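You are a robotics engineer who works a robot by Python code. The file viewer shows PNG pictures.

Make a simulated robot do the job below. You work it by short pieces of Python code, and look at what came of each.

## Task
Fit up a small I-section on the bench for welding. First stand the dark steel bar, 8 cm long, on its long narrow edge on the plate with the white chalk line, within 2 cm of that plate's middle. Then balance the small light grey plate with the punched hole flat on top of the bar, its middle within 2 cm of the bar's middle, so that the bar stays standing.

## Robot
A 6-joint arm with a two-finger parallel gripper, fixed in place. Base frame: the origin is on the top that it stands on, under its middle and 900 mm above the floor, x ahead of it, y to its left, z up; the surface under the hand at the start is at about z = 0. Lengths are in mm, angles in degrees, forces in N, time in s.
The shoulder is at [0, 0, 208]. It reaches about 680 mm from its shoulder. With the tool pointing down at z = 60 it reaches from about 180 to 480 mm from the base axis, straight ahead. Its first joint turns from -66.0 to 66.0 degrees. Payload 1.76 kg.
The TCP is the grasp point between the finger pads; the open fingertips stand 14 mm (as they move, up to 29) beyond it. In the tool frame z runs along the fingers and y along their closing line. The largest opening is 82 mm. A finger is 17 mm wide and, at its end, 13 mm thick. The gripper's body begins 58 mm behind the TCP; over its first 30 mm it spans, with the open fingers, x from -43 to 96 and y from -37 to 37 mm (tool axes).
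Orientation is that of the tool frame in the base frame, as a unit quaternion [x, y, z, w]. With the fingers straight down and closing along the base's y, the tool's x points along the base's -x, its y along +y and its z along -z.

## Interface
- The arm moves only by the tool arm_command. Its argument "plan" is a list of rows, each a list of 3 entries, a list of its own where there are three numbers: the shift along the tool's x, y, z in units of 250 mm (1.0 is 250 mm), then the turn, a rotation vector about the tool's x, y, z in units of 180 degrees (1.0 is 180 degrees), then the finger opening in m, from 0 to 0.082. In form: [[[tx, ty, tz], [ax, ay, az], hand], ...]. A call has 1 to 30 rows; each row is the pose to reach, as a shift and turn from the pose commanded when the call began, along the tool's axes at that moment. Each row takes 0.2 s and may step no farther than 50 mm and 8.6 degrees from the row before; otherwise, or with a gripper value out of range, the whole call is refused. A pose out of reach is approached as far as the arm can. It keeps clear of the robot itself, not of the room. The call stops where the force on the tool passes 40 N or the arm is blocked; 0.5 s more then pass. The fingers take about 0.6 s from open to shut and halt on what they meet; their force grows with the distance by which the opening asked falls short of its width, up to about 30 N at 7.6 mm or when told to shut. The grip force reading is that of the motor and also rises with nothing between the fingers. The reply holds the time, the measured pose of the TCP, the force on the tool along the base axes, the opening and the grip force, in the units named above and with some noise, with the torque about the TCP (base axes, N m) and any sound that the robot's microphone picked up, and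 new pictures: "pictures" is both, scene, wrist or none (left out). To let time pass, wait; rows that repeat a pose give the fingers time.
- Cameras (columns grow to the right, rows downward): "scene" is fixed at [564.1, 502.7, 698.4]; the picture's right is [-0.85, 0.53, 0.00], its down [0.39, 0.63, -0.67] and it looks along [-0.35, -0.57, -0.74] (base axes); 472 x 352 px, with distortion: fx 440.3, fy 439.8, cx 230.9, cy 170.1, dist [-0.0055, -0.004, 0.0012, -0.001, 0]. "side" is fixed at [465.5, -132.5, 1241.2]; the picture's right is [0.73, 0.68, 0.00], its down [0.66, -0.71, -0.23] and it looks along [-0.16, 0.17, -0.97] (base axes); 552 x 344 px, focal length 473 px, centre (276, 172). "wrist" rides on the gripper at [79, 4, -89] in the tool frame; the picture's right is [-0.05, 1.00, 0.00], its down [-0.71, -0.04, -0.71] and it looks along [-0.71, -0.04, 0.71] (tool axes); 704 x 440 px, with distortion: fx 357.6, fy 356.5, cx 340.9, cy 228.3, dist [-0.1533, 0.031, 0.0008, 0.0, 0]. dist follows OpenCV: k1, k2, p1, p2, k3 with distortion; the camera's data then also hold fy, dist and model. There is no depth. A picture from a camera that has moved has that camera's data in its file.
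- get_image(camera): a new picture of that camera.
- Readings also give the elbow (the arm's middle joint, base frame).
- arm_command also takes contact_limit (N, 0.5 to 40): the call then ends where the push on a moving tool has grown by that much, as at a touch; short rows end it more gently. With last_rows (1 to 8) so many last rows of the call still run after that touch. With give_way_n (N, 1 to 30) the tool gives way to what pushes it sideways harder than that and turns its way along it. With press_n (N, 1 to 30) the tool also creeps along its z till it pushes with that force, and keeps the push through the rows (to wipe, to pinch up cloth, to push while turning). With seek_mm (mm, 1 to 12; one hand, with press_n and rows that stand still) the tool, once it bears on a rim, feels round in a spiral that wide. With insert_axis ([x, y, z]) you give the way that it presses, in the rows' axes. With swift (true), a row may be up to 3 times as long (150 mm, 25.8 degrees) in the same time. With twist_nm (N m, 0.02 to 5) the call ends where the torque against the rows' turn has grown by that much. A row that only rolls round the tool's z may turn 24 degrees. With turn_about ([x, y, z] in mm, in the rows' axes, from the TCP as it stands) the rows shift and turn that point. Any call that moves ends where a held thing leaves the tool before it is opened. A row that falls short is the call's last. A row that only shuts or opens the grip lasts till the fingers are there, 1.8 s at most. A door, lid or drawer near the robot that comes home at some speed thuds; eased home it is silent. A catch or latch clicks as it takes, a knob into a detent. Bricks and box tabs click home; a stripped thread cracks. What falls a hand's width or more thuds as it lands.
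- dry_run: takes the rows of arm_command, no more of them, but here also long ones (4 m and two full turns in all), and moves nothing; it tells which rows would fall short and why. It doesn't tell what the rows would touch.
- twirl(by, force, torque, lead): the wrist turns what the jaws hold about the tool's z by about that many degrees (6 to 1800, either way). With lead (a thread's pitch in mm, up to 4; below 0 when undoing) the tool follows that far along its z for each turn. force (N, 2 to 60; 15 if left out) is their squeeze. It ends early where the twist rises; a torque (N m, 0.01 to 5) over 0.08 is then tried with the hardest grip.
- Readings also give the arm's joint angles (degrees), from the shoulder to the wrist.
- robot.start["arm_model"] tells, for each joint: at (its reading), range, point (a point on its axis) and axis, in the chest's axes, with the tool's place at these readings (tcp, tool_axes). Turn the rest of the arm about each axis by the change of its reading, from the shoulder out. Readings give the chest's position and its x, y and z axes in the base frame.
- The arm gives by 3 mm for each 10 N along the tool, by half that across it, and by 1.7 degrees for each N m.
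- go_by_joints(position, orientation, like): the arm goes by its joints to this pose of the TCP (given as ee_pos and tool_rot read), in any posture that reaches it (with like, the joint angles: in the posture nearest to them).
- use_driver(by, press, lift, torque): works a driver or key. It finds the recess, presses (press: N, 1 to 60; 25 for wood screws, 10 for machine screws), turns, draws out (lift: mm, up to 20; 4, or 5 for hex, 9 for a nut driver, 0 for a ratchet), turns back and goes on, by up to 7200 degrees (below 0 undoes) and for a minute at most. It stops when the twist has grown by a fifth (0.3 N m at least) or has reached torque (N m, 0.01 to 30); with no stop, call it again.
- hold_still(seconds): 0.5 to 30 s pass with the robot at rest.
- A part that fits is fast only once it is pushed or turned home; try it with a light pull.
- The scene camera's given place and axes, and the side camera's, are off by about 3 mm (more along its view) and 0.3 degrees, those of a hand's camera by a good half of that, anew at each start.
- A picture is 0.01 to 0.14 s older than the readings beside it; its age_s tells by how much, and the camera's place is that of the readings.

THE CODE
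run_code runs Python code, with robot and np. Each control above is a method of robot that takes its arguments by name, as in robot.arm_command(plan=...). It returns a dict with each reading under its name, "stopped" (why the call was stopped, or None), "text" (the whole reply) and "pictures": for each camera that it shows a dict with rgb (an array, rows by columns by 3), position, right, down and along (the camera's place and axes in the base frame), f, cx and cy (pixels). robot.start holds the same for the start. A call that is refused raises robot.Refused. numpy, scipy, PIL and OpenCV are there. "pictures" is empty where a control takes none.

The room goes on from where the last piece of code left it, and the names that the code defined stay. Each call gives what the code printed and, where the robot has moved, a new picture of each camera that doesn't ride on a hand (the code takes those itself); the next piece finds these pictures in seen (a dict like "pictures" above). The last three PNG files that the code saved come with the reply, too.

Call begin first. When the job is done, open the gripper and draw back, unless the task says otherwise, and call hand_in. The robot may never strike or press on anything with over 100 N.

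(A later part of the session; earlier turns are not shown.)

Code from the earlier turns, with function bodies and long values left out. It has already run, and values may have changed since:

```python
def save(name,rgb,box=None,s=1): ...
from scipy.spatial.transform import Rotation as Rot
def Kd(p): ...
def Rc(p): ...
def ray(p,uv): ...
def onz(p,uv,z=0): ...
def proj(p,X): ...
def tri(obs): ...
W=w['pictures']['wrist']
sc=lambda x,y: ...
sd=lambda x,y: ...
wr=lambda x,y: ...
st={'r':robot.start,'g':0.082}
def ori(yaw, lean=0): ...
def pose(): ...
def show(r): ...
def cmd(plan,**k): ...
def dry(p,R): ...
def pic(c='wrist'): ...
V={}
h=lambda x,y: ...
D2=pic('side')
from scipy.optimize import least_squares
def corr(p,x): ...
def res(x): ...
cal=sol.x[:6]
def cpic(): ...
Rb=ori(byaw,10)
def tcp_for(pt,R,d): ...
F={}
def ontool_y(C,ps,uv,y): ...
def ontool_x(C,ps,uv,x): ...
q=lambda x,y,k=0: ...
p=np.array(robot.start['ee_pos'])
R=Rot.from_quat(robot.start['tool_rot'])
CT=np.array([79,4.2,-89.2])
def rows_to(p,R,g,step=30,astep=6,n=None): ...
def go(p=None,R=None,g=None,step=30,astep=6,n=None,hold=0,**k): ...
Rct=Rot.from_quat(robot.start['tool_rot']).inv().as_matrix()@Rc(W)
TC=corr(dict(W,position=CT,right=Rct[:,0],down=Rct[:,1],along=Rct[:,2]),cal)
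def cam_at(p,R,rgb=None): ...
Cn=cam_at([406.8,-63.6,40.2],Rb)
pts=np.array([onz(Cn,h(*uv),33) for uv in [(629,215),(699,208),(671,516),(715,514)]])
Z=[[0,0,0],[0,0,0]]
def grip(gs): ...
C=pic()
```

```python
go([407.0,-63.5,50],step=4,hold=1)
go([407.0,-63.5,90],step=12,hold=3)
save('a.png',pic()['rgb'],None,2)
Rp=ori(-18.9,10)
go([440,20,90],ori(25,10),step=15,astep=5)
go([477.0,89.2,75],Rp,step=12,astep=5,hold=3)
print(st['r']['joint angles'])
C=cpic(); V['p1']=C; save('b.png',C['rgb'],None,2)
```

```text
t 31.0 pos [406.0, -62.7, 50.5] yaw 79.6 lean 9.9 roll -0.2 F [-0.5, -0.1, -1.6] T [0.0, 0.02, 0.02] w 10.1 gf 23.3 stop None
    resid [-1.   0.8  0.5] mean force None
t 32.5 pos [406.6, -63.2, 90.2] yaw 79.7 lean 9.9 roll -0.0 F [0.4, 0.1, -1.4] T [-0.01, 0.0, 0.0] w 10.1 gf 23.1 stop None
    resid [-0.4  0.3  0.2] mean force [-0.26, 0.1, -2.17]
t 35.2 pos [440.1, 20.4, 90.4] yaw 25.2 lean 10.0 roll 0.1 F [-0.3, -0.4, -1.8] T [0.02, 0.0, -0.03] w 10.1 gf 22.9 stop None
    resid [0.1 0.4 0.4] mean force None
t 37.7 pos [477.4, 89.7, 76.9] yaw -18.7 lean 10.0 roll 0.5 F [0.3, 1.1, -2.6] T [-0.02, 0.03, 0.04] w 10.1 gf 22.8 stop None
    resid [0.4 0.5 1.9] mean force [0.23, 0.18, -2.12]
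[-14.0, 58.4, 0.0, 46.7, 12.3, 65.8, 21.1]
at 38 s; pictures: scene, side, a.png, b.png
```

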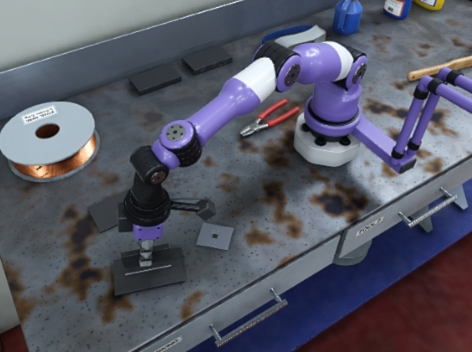

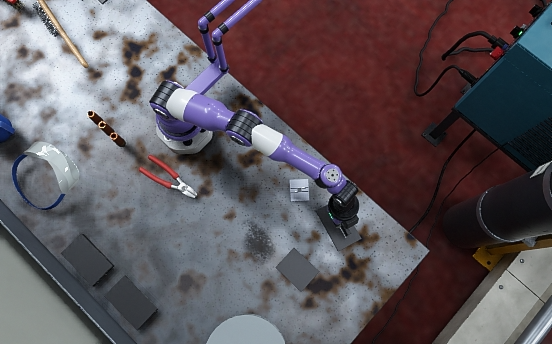

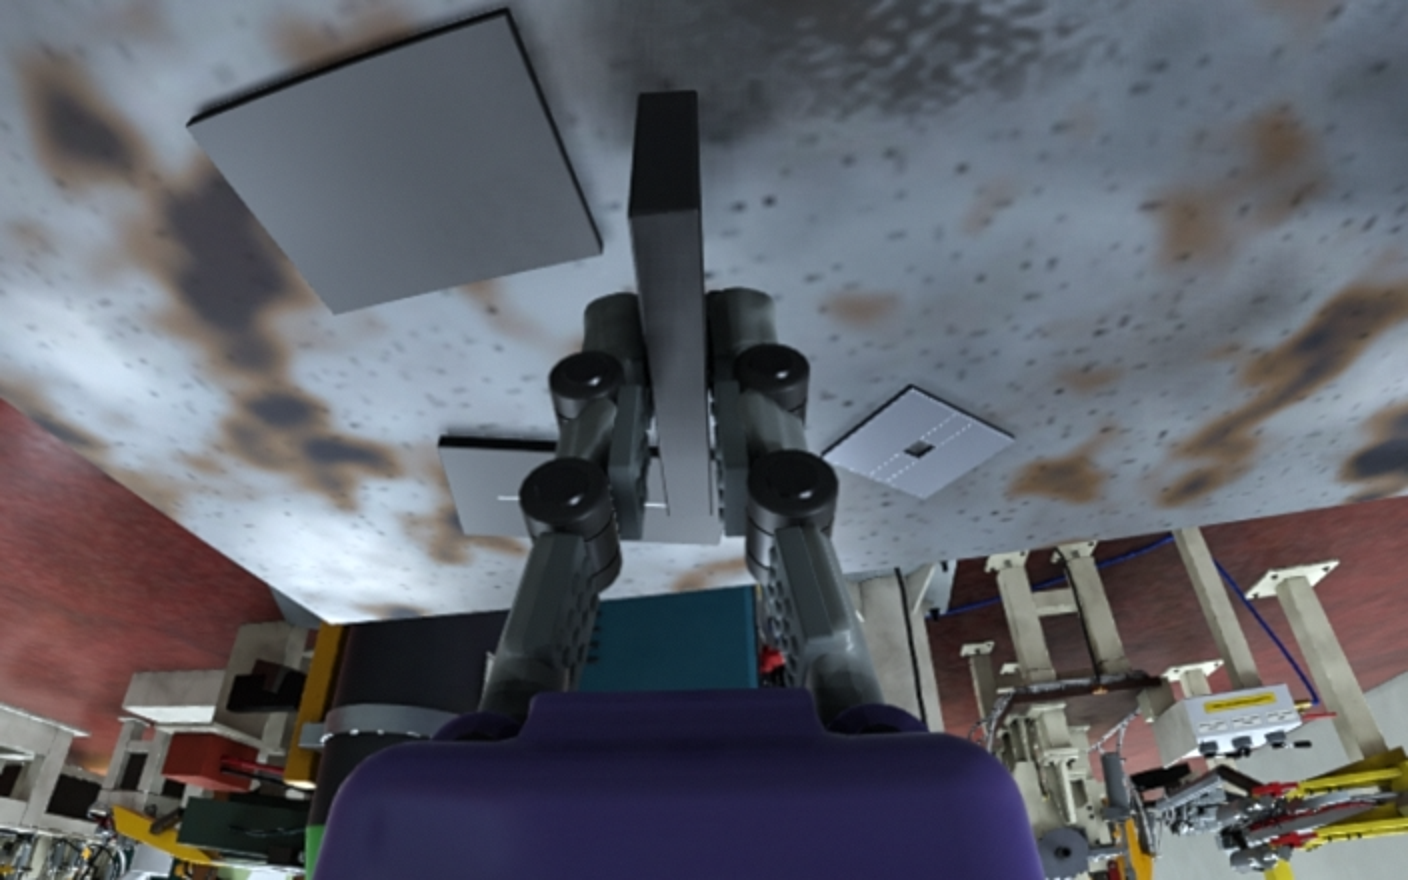

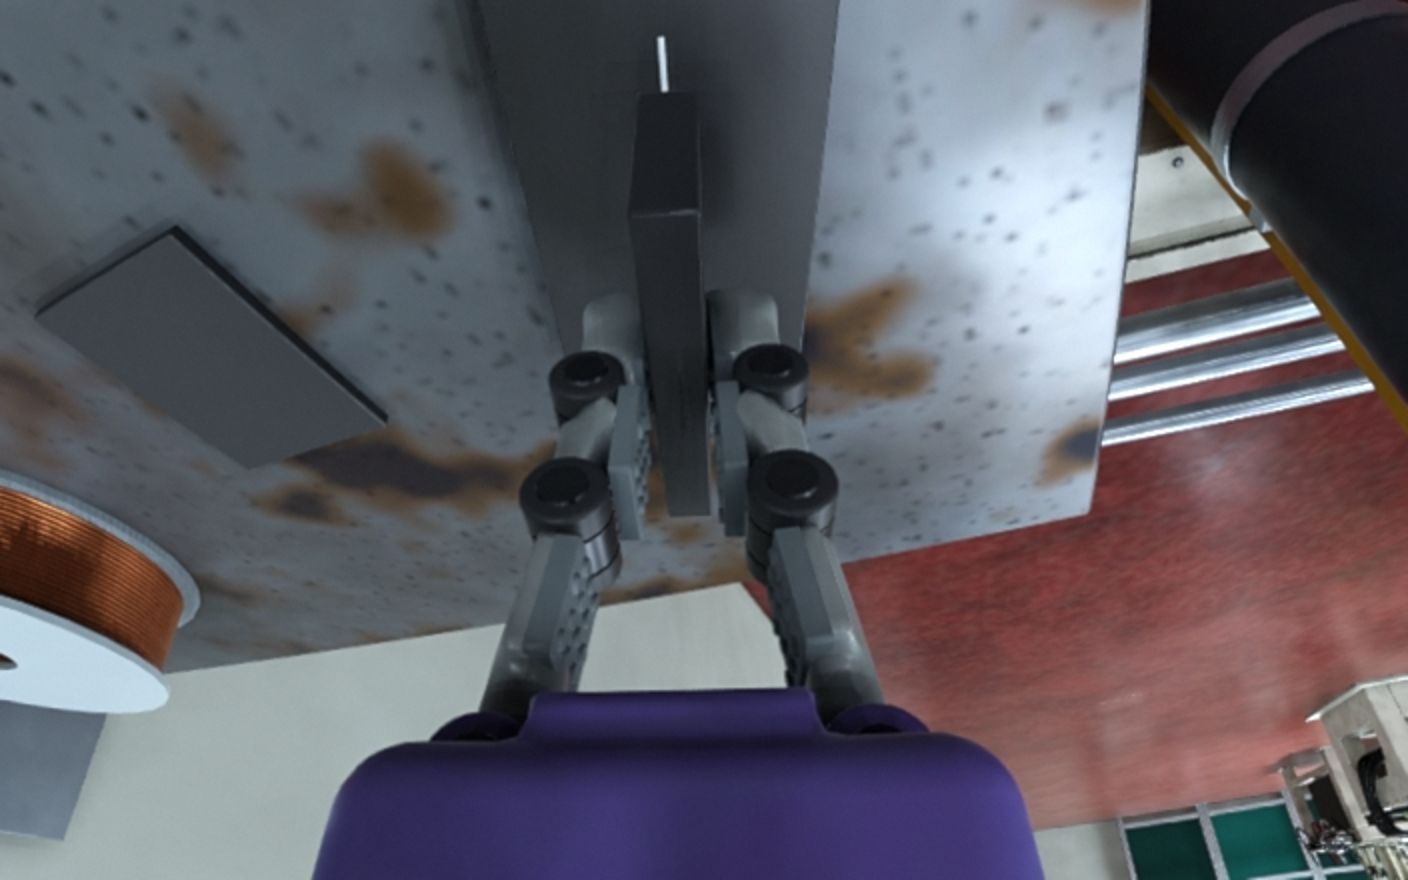

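```python
print(onz(C,h(661,37),5.5), onz(cam_at([477.1,89.5,76],Rp),h(661,37),5.5))
go([477.0,89.2,51],step=8,hold=1,contact_limit=4)
save('a.png',pic()['rgb'],None,2)
r=go([477.0,89.2,41],step=0.7,contact_limit=2.5)
r=robot.hold_still(seconds=1); st['r']=r; show(r); print(r.get('mean force'))
save('b.png',pic()['rgb'],None,2)
save('c.png',pic('scene')['rgb'],(90,200,230,310),7)
```

```text
[443.94  99.34   5.5 ] [444.81  99.26   5.5 ]
t 39.0 pos [477.5, 89.3, 53.1] yaw -18.6 lean 10.0 roll 0.5 F [0.1, 0.6, -2.3] T [0.02, 0.03, -0.03] w 10.1 gf 22.6 stop None
    resid [0.5 0.1 2.1] mean force None
t 42.0 pos [477.2, 89.9, 46.8] yaw -18.8 lean 10.1 roll 0.3 F [-0.7, -0.7, -2.3] T [0.06, 0.02, -0.01] w 10.1 gf 23.5 stop stopped in row 13: the force on the tool changed by as much as was asked; the commanded pose now lies on the row's line, as far along as the tool got
time: 42.0
ee_pos: [477.2, 89.9, 46.8]
tool_rot: [0.163, 0.983, -0.012, 0.087]
force: [-0.7, -0.7, -2.3]
torque: [0.06, 0.02, -0.01]
grip_width: 10.1
grip_force: 23.5
joint angles: [-13.7, 60.9, 0.0, 49.0, 10.4, 61.1, 23.0]
elbow: [206.3, 49.7, 299.4]
joints allow a turn about the tool's z of: [150.0, -190.0]
chest position: [0.3, 0.1, 207.9]
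chest axes: [[1.0, 0.0, 0.0], [0.0, 1.0, 0.0], [0.0, 0.0, 1.0]]
stopped in row 13: the force on the tool changed by as much as was asked; the commanded pose now lies on the row's line, as far along as the tool got
t 43.0 pos [477.3, 89.9, 47.1] yaw -18.8 lean 10.2 roll 0.3 F [-0.4, 0.1, -2.1] T [-0.05, -0.01, -0.01] w 10.1 gf 23.5 stop None
[0.04, -0.02, -1.99]
at 43 s; pictures: scene, side, a.png, b.png, c.png
```

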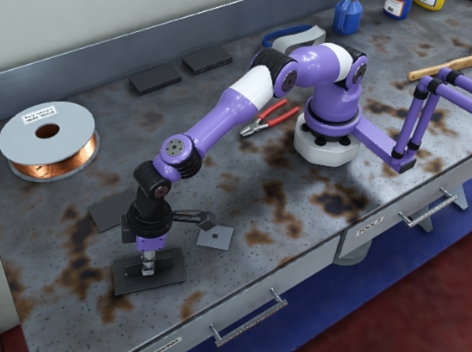

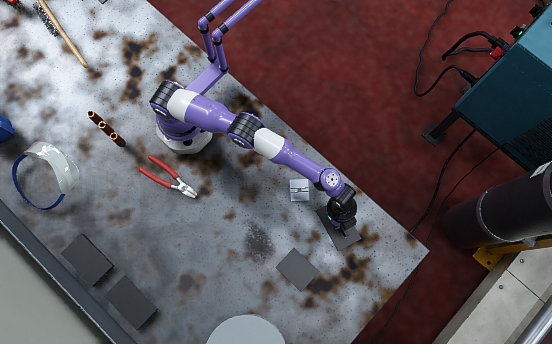

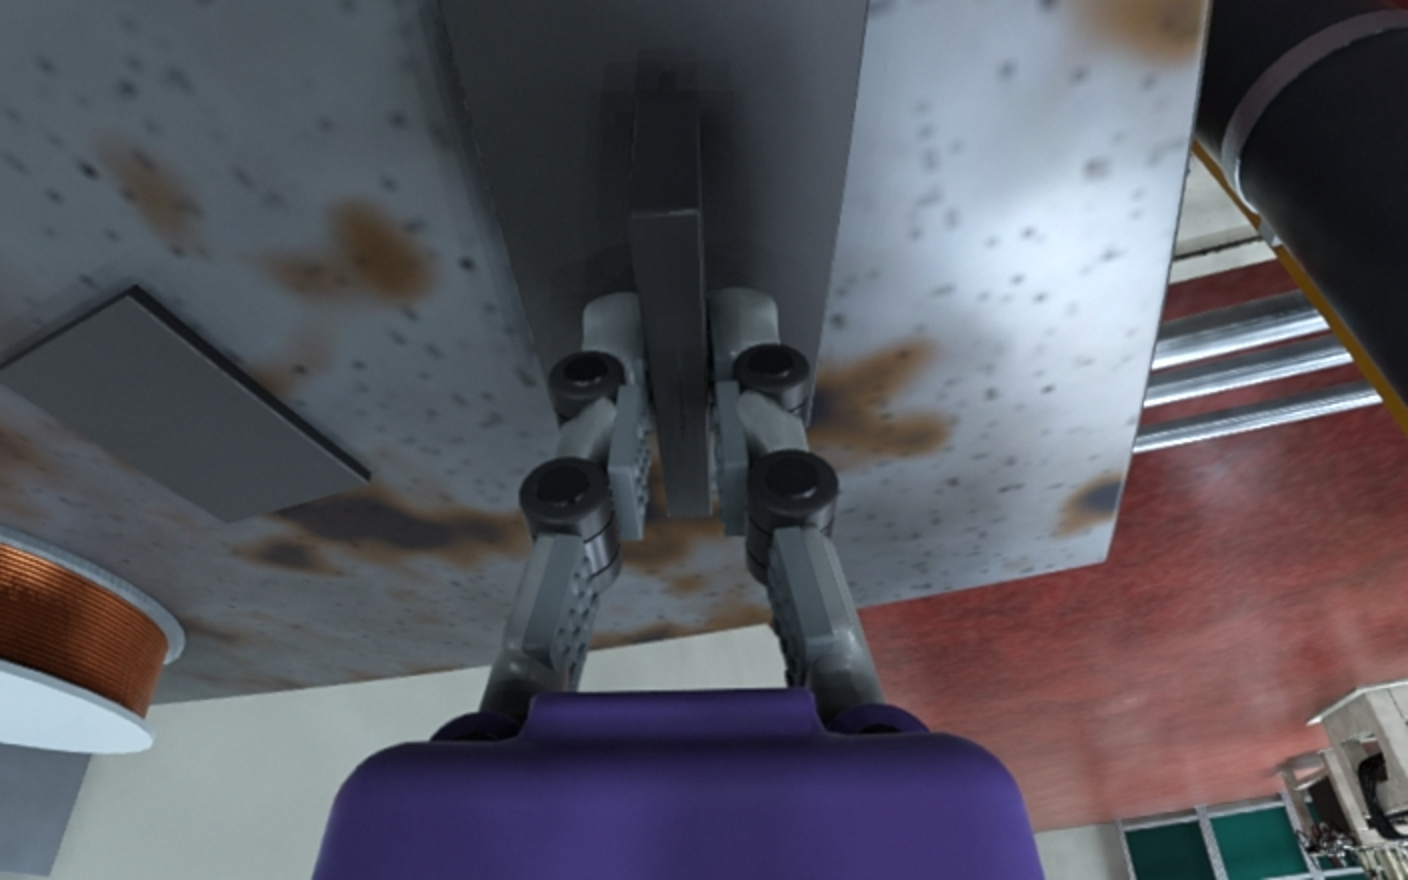

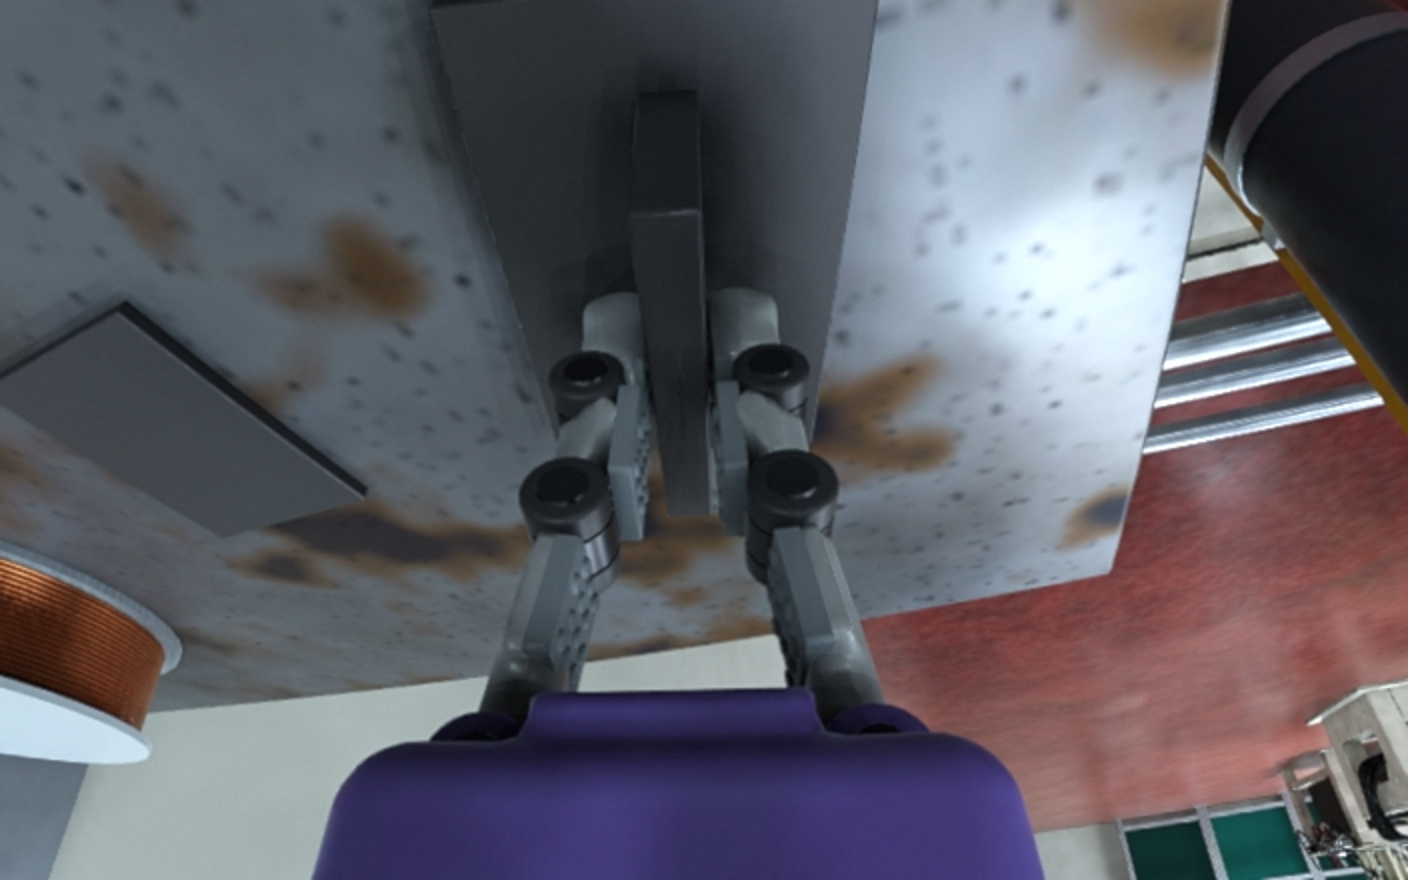

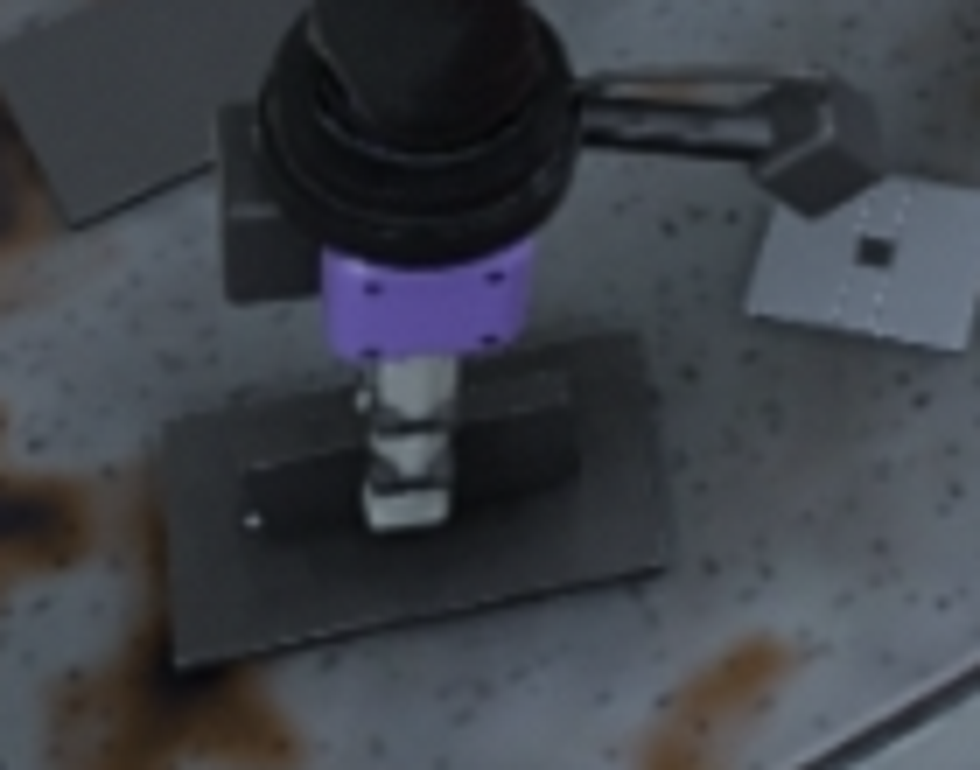

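```python
for i in range(6):
    r=go(st['cp']+[0,0,-0.4],n=1,hold=4)
    if r['mean force'][2]>0.0: break
```

```text
t 44.1 pos [477.4, 89.9, 46.7] yaw -18.8 lean 10.2 roll 0.3 F [0.3, 0.4, -0.8] T [0.01, 0.02, 0.02] w 10.1 gf 22.8 stop None
    resid [0.2 0.  0.3] mean force [0.05, 0.27, -1.17]
t 45.2 pos [477.4, 89.9, 46.7] yaw -18.8 lean 10.2 roll 0.3 F [-0.4, 0.7, -0.1] T [0.02, 0.03, 0.02] w 10.1 gf 22.7 stop None
    resid [0.2 0.  0.7] mean force [0.07, -0.1, -0.26]
t 46.3 pos [477.3, 89.9, 46.7] yaw -18.8 lean 10.2 roll 0.3 F [0.6, 0.2, 0.7] T [0.04, 0.02, 0.0] w 10.1 gf 22.9 stop None
    resid [0.1 0.  1.1] mean force [0.16, 0.0, -0.1]
t 47.4 pos [477.3, 89.9, 46.7] yaw -18.8 lean 10.2 roll 0.3 F [0.4, -0.7, 2.0] T [-0.04, 0.04, -0.01] w 10.1 gf 23.1 stop None
    resid [0.1 0.  1.5] mean force [0.32, -0.15, 2.75]
at 47 s; pictures: scene, side
```

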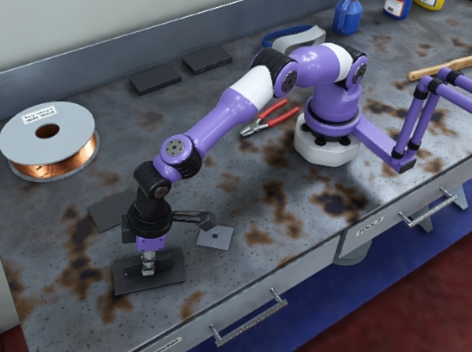

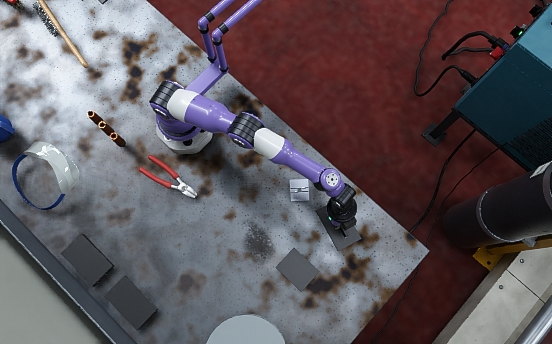

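```python
r=grip([0.004,0.008,0.012,0.016,0.020,0.025,0.030,0.036,0.04,0.04,0.04])
save('a.png',pic()['rgb'],None,2)
go(st['cp']+[0,0,45],step=7,hold=2)
C=cpic(); V['p2']=C; save('b.png',C['rgb'],None,2)
save('c.png',pic('scene')['rgb'],(90,200,230,310),7)
```

```text
t 51.0 pos [477.3, 89.9, 46.8] yaw -18.7 lean 9.9 roll 0.5 F [0.0, 0.2, 0.1] T [0.01, -0.01, 0.01] w 40.5 gf 0.0 stop None
t 52.9 pos [476.6, 89.0, 89.1] yaw -18.7 lean 10.0 roll 0.5 F [0.1, 0.4, -1.0] T [0.03, 0.02, -0.01] w 40.5 gf 0.0 stop None
    resid [-0.6 -0.9 -1.1] mean force [-0.01, -0.14, 0.13]
at 53 s; pictures: scene, side, a.png, b.png, c.png
```

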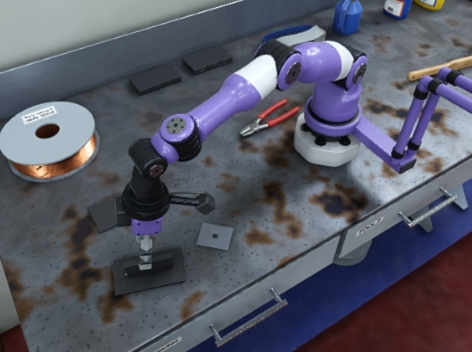

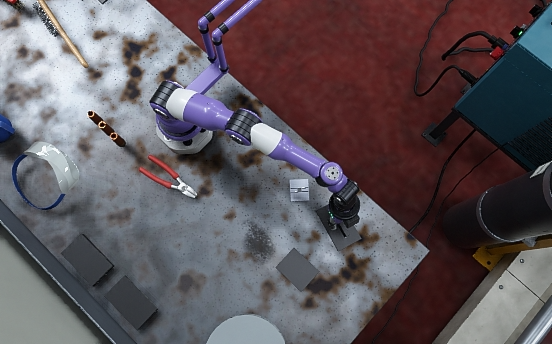

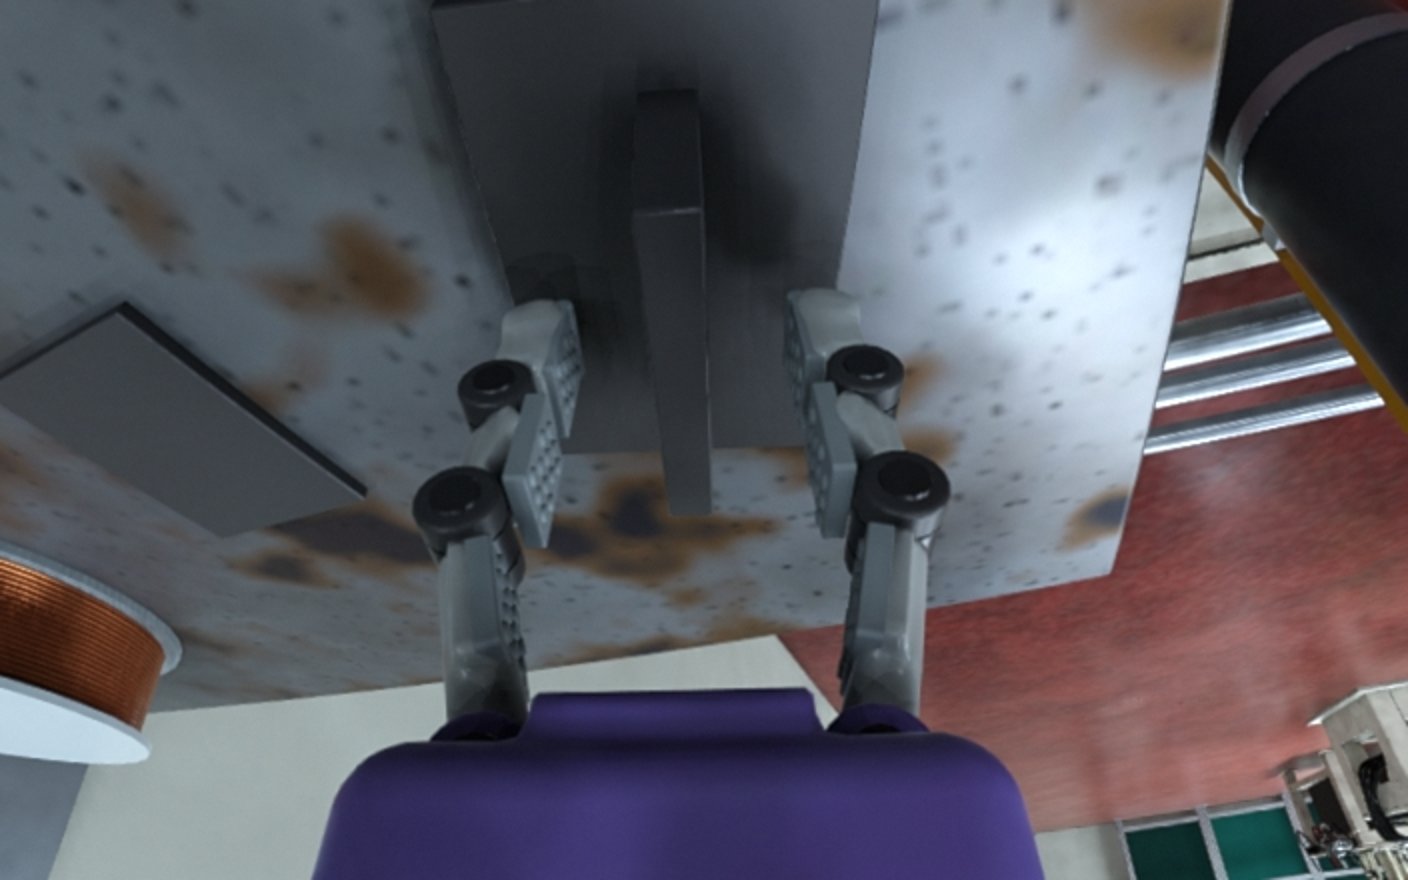

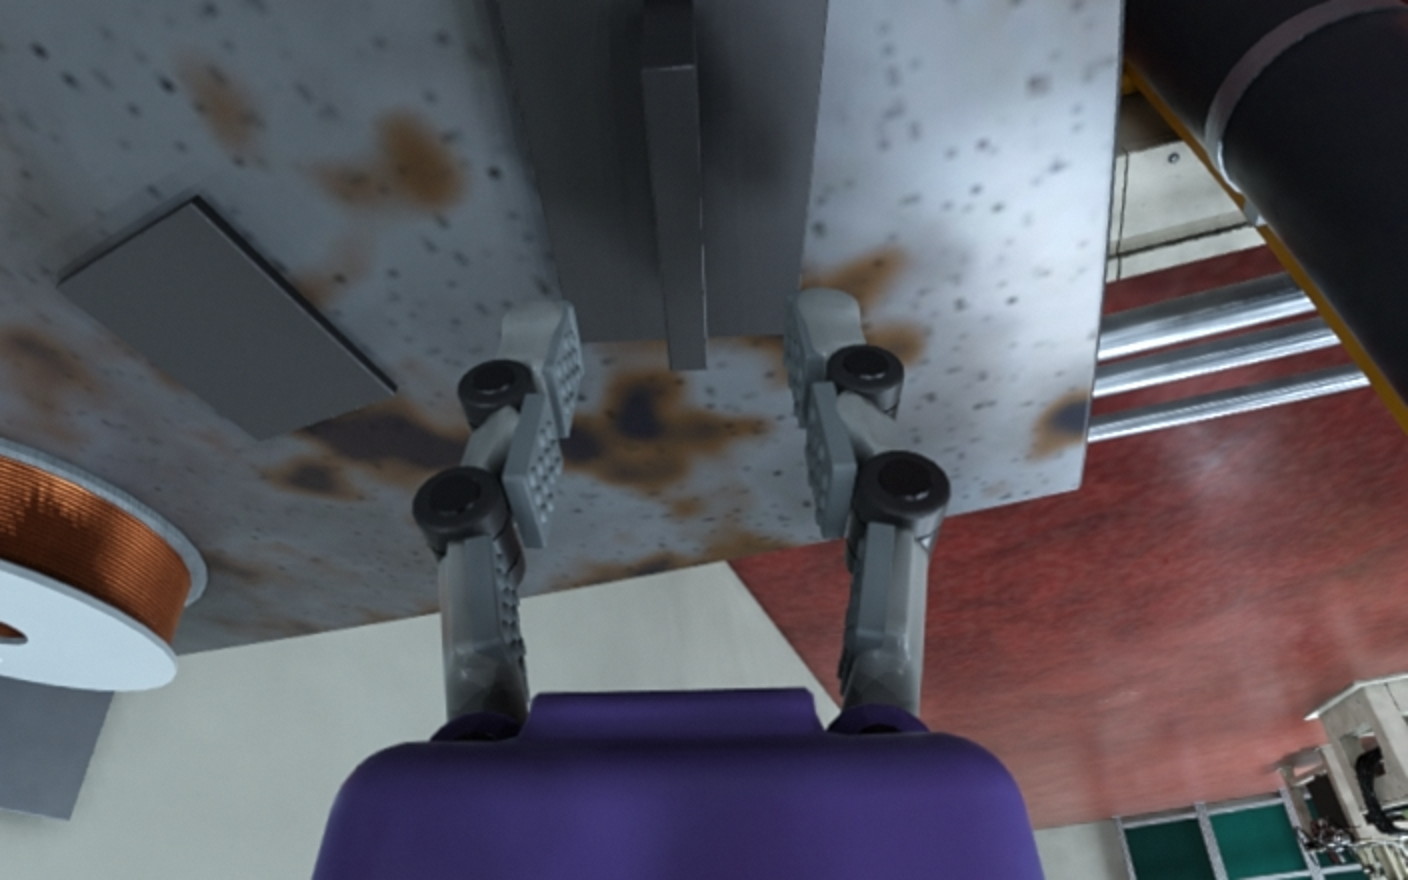

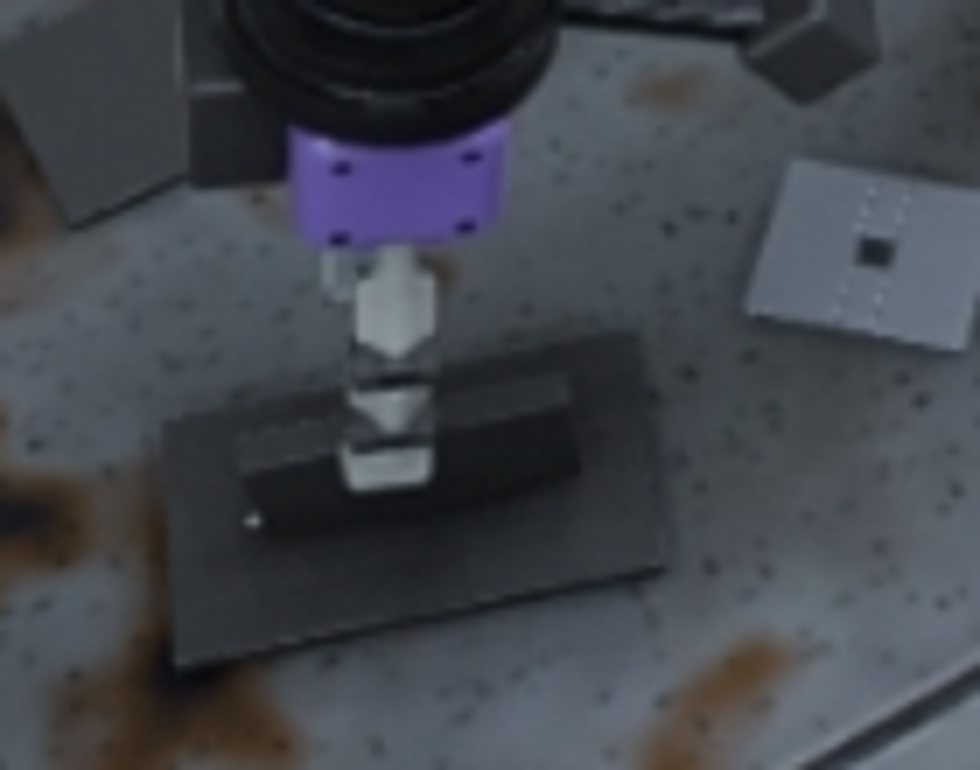

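```python
pts=np.array([onz(cam_at([476.9,89.5,90],Rp),h(*uv),39) for uv in [(644,68),(695,66),(669,369),(706,368)]]); print(pts,pts.mean(0))
pts=np.array([onz(C,h(*uv),39) for uv in [(644,68),(695,66),(669,369),(706,368)]]); print(pts.mean(0))
for lean in (3,4,5,6):
    for z in (65,80,95):
        R=ori(-18.9,lean); p=tcp_for([481.7,88.3,0],R,24); p[2]=z
        print(lean,z,dry(p,R)[:100])
D3=seen['side']
pp=np.array([onz(D2,sd(*uv),3) for uv in [(359,238),(469,233),(475,365),(364,369)]]); print(pp,pp.mean(0))
go([420,90,105],ori(-28,8),step=15)
Rs=ori(-45,5)
go([338,92,80],Rs,g=0.06,step=15,hold=3)
C=cpic(); V['s5']=C; save('a.png',C['rgb'],None,2)
```

```text
[[441.24  97.57  39.  ]
 [444.34 106.11  39.  ]
 [517.01  70.82  39.  ]
 [520.37  79.91  39.  ]] [480.74  88.6   39.  ]
[480.    89.08  39.  ]
3 65 every row is in reach
3 80 every row is in reach
3 95 every row is in reach
4 65 every row is in reach
4 80 every row is in reach
4 95 every row is in reach
5 65 every row is in reach
5 80 every row is in reach
5 95 every row is in reach
6 65 every row is in reach
6 80 every row is in reach
6 95 every row is in reach
[[303.77  92.75   3.  ]
 [338.16 128.06   3.  ]
 [380.32  85.54   3.  ]
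 [345.67  50.65   3.  ]] [341.98  89.25   3.  ]
t 54.2 pos [419.7, 89.7, 104.8] yaw -28.0 lean 8.1 roll 0.1 F [0.5, -0.2, 0.4] T [0.04, -0.01, -0.01] w 40.5 gf 0.1 stop None
    resid [-0.3 -0.3 -0.2] mean force None
t 56.0 pos [338.0, 92.1, 79.5] yaw -45.0 lean 4.8 roll 0.0 F [0.0, 0.6, 0.6] T [-0.01, 0.03, 0.01] w 60.4 gf 0.1 stop None
    resid [ 0.   0.1 -0.5] mean force [-0.51, -0.18, -0.02]
at 56 s; pictures: scene, side, a.png
```

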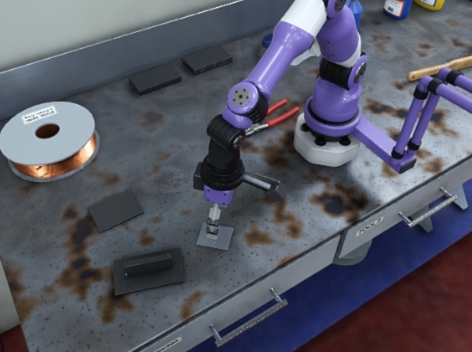

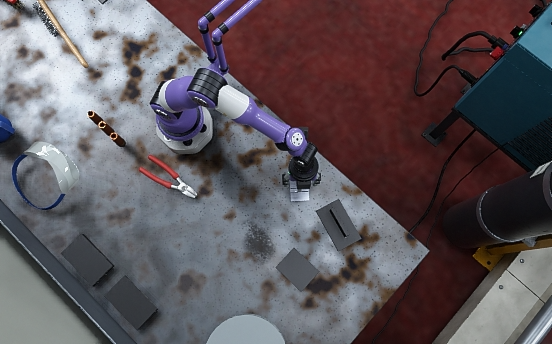

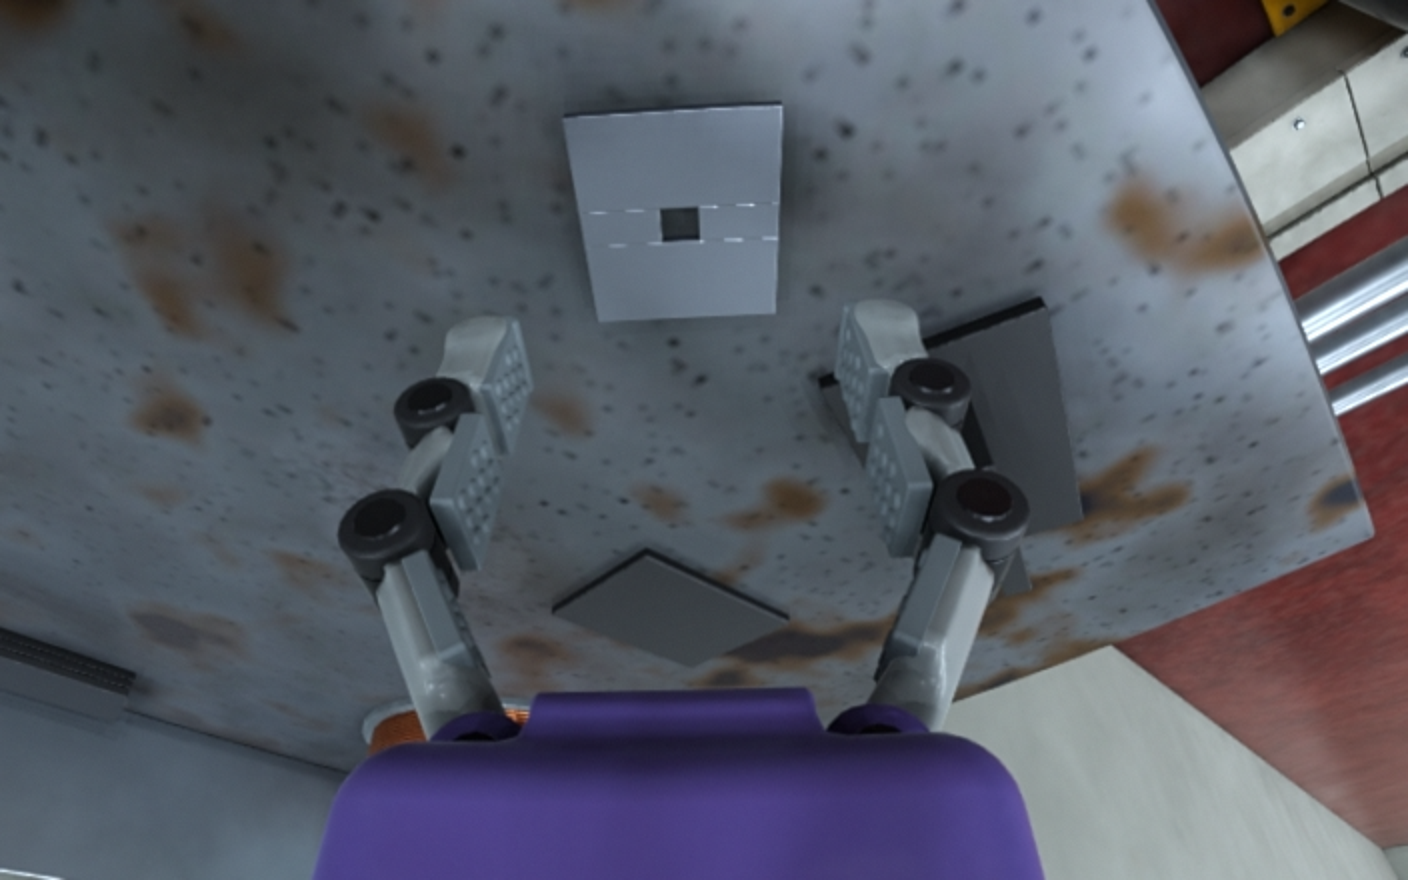

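```python
AM=robot.start['arm_model']; idx=[0,1,3,4,5,6]
def fk(q):
    T=np.eye(4)
    for j,i in enumerate(idx):
        a=np.array(AM['axis'][i]);a=a/np.linalg.norm(a);pt=np.array(AM['point'][i])
        R=Rot.from_rotvec(a*np.radians(q[j]-AM['at'][i])).as_matrix()
        M=np.eye(4);M[:3,:3]=R;M[:3,3]=pt-R@pt;T=T@M
    return T[:3,:3]@np.array(AM['tcp'])+T[:3,3]+[0,0,208], Rot.from_matrix(T[:3,:3]@np.array(AM['tool_axes']).T)
def ik(p,R):
    f=lambda q:np.r_[fk(q)[0]-p,200*(fk(q)[1].inv()*R).as_rotvec()]
    s=least_squares(f,[-14,58,46,12,65,21]); return s.x,np.linalg.norm(s.fun)
print(fk([-13.7,60.9,49,10.4,61.1,23])[0])
u=np.array([np.cos(np.radians(-18.9)),np.sin(np.radians(-18.9)),0])
for lean in (4,5,6,7,8):
  for off in (0,4,8):
    o=[]
    for z in (63,80):
        R=ori(-18.9,lean); p=tcp_for(np.array([481.5,88.4,0])-off*u,R,24); p[2]=z
        q_,e=ik(p,R); o.append((round(q_[2],1),round(e,1)))
    print(lean,off,o)
def rect(C,uvs,z):
    pts=np.array([onz(C,h(*uv),z) for uv in uvs]) # near-left, near-right, far-right, far-left
    d=(pts[2]+pts[3]-pts[0]-pts[1])/2; e=(pts[1]+pts[2]-pts[0]-pts[3])/2
    print('centre',pts.mean(0),'len %.1f wid %.1f yaw %.2f / %.2f'%(np.linalg.norm(d),np.linalg.norm(e),np.degrees(np.arctan2(d[1],d[0])),np.degrees(np.arctan2(e[1],e[0]))-90))
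    return pts
uvs=[(563,118),(782,104),(775,313),(598,322)]
rect(C,uvs,3); rect(cam_at([338,92,79.7],Rs),uvs,3)
```

```text
[477.16  89.3   45.59]
4 0 [(np.float64(23.7), np.float64(0.0)), (np.float64(21.2), np.float64(1.6))]
4 4 [(np.float64(30.8), np.float64(0.0)), (np.float64(25.9), np.float64(0.0))]
4 8 [(np.float64(35.4), np.float64(0.0)), (np.float64(32.4), np.float64(0.0))]
5 0 [(np.float64(30.2), np.float64(0.0)), (np.float64(23.3), np.float64(0.0))]
5 4 [(np.float64(35.0), np.float64(0.0)), (np.float64(31.8), np.float64(0.0))]
5 8 [(np.float64(38.9), np.float64(0.0)), (np.float64(36.4), np.float64(0.0))]
6 0 [(np.float64(34.6), np.float64(0.0)), (np.float64(31.1), np.float64(0.0))]
6 4 [(np.float64(38.6), np.float64(0.0)), (np.float64(35.9), np.float64(0.0))]
6 8 [(np.float64(42.0), np.float64(0.0)), (np.float64(39.8), np.float64(0.0))]
7 0 [(np.float64(38.2), np.float64(0.0)), (np.float64(35.5), np.float64(0.0))]
7 4 [(np.float64(41.7), np.float64(0.0)), (np.float64(39.4), np.float64(0.0))]
7 8 [(np.float64(44.7), np.float64(0.0)), (np.float64(42.8), np.float64(0.0))]
8 0 [(np.float64(41.4), np.float64(0.0)), (np.float64(39.1), np.float64(0.0))]
8 4 [(np.float64(44.5), np.float64(0.0)), (np.float64(42.5), np.float64(0.0))]
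8 8 [(np.float64(47.3), np.float64(0.0)), (np.float64(45.5), np.float64(0.0))]
centre [343.44  85.94   3.  ] len 60.1 wid 49.9 yaw -44.55 / -44.14
centre [344.86  84.97   3.  ] len 60.3 wid 50.0 yaw -44.70 / -44.52
at 56 s; pictures: none, as the robot has not moved
```

```python
Rs=ori(-44.5,6); us=np.array([np.cos(np.radians(-44.5)),np.sin(np.radians(-44.5)),0])
ps=tcp_for(np.array([344.3,85.6,0])-1*us,Rs,24); print(ps)
go([ps[0],ps[1],50],Rs,g=0.057,step=10)
go([ps[0],ps[1],33],Rs,g=0.057,step=4,hold=3,contact_limit=3)
C=cpic(); V['s6']=C; save('a.png',C['rgb'],(200,60,500,280),4)
save('b.png',pic('scene')['rgb'],(160,180,280,280),8)
```

```text
[341.8   88.06  23.87]
t 57.6 pos [342.4, 87.7, 48.1] yaw -44.2 lean 5.7 roll -0.0 F [0.3, 0.4, -0.2] T [0.03, -0.02, -0.01] w 56.7 gf 0.1 stop None
    resid [ 0.6  -0.36 -1.9 ] mean force None
t 59.3 pos [342.2, 88.8, 31.9] yaw -44.2 lean 5.7 roll -0.0 F [0.2, 0.0, -0.4] T [0.02, 0.03, -0.04] w 56.7 gf 0.1 stop None
    resid [ 0.4   0.74 -1.1 ] mean force [0.24, 0.09, -0.28]
at 59 s; pictures: scene, side, a.png, b.png
```

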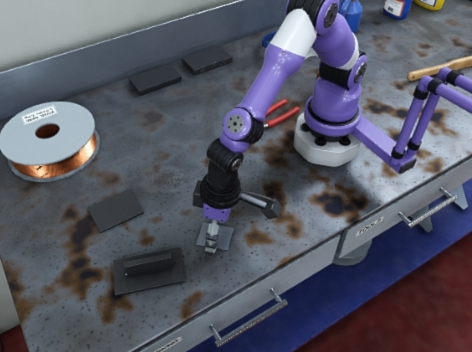

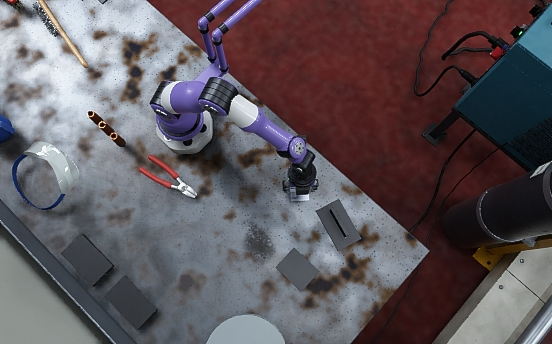

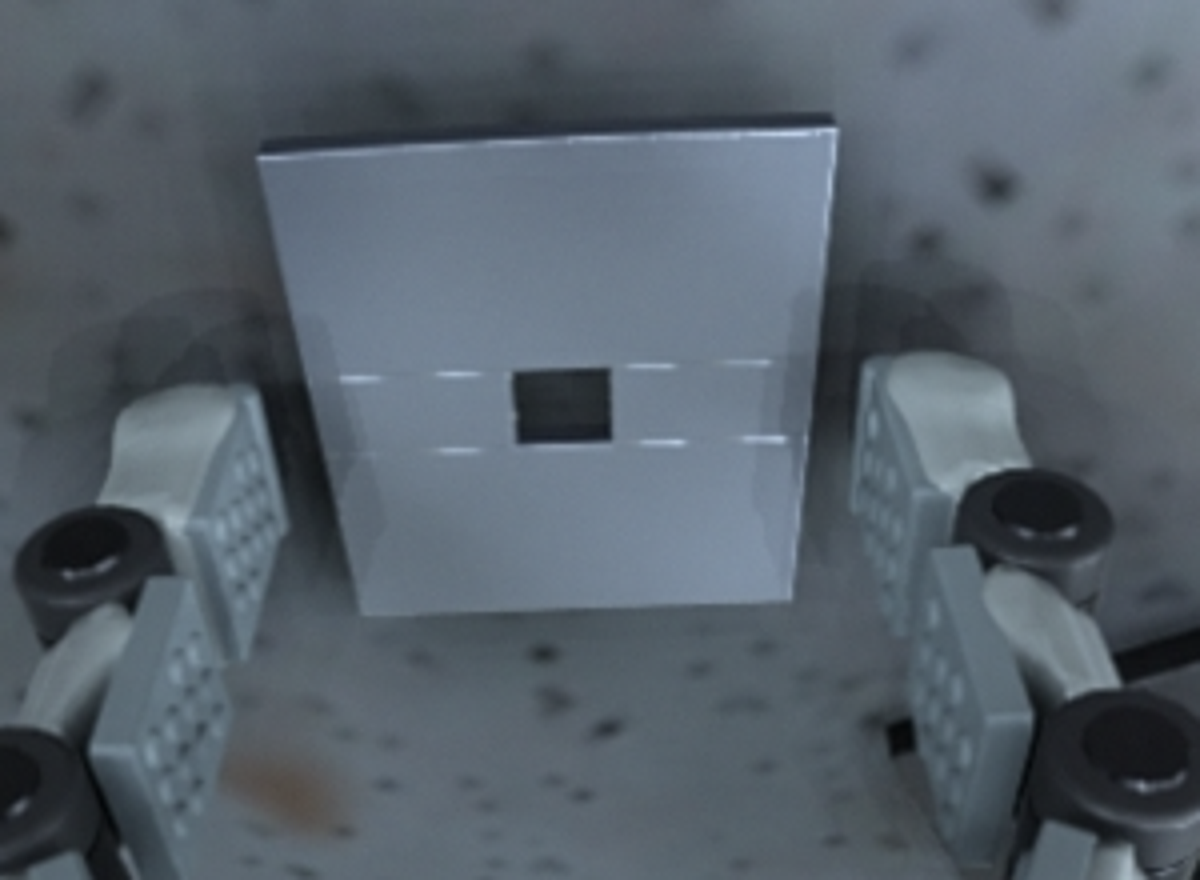

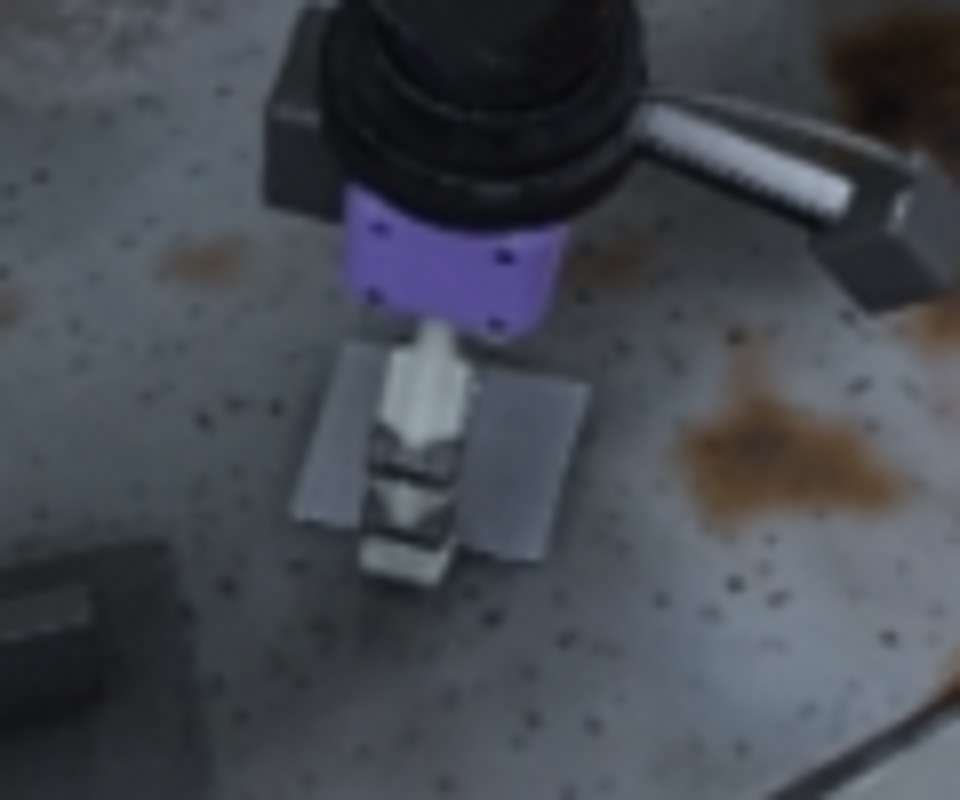

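```python
k4=lambda x,y:(2*(200+x/4),2*(60+y/4))
pn=np.array([342.0,88.2,32])
pts=rect(cam_at(pn,Rs),[k4(258,157),k4(838,127),k4(792,600),k4(362,616)],3)
print(Rs.inv().apply(pts-pn),Rs.inv().apply(pts.mean(0)-pn))
go(g=0.0535,n=1,hold=4)
r=go([ps[0],ps[1],19],Rs,step=0.6,contact_limit=2)
r=robot.hold_still(seconds=1); st['r']=r; show(r); print(r.get('mean force'))
C=cpic(); save('a.png',C['rgb'],(200,60,500,280),4)
```

```text
centre [345.29  85.44   3.  ] len 60.4 wid 50.1 yaw -44.68 / -44.66
[[ 28.8  -24.56  26.13]
 [ 28.8   25.43  26.13]
 [-31.38  25.34  32.46]
 [-31.11 -24.86  32.43]] [-1.22  0.34 29.29]
t 60.5 pos [342.2, 88.8, 31.9] yaw -44.2 lean 5.7 roll -0.0 F [-0.2, 0.2, 0.1] T [0.03, 0.04, 0.01] w 53.4 gf 0.1 stop None
    resid [ 0.4   0.74 -1.1 ] mean force [0.12, 0.05, -0.03]
t 63.6 pos [342.5, 87.3, 25.4] yaw -44.2 lean 5.6 roll -0.1 F [-0.1, -0.2, 1.6] T [0.01, 0.02, 0.05] w 53.4 gf 0.1 stop stopped in row 13: the force on the tool changed by as much as was asked; the commanded pose now lies on the row's line, as far along as the tool got
time: 63.6
ee_pos: [342.5, 87.3, 25.4]
tool_rot: [0.376, 0.925, -0.019, 0.045]
force: [-0.1, -0.2, 1.6]
torque: [0.01, 0.02, 0.05]
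grip_width: 53.4
grip_force: 0.1
joint angles: [-18.2, 35.3, 0.0, 101.0, 6.8, 40.9, 58.0]
elbow: [147.2, 47.5, 383.0]
joints allow a turn about the tool's z of: [110.0, -230.0]
chest position: [0.3, 0.1, 207.9]
chest axes: [[1.0, 0.0, 0.0], [0.0, 1.0, 0.0], [0.0, 0.0, 1.0]]
stopped in row 13: the force on the tool changed by as much as was asked; the commanded pose now lies on the row's line, as far along as the tool got
t 64.6 pos [342.1, 89.0, 26.1] yaw -44.2 lean 5.7 roll -0.0 F [0.0, -0.6, -0.6] T [0.0, 0.01, 0.02] w 53.4 gf 0.0 stop None
[0.31, -0.02, 0.08]
at 65 s; pictures: scene, side, a.png
```

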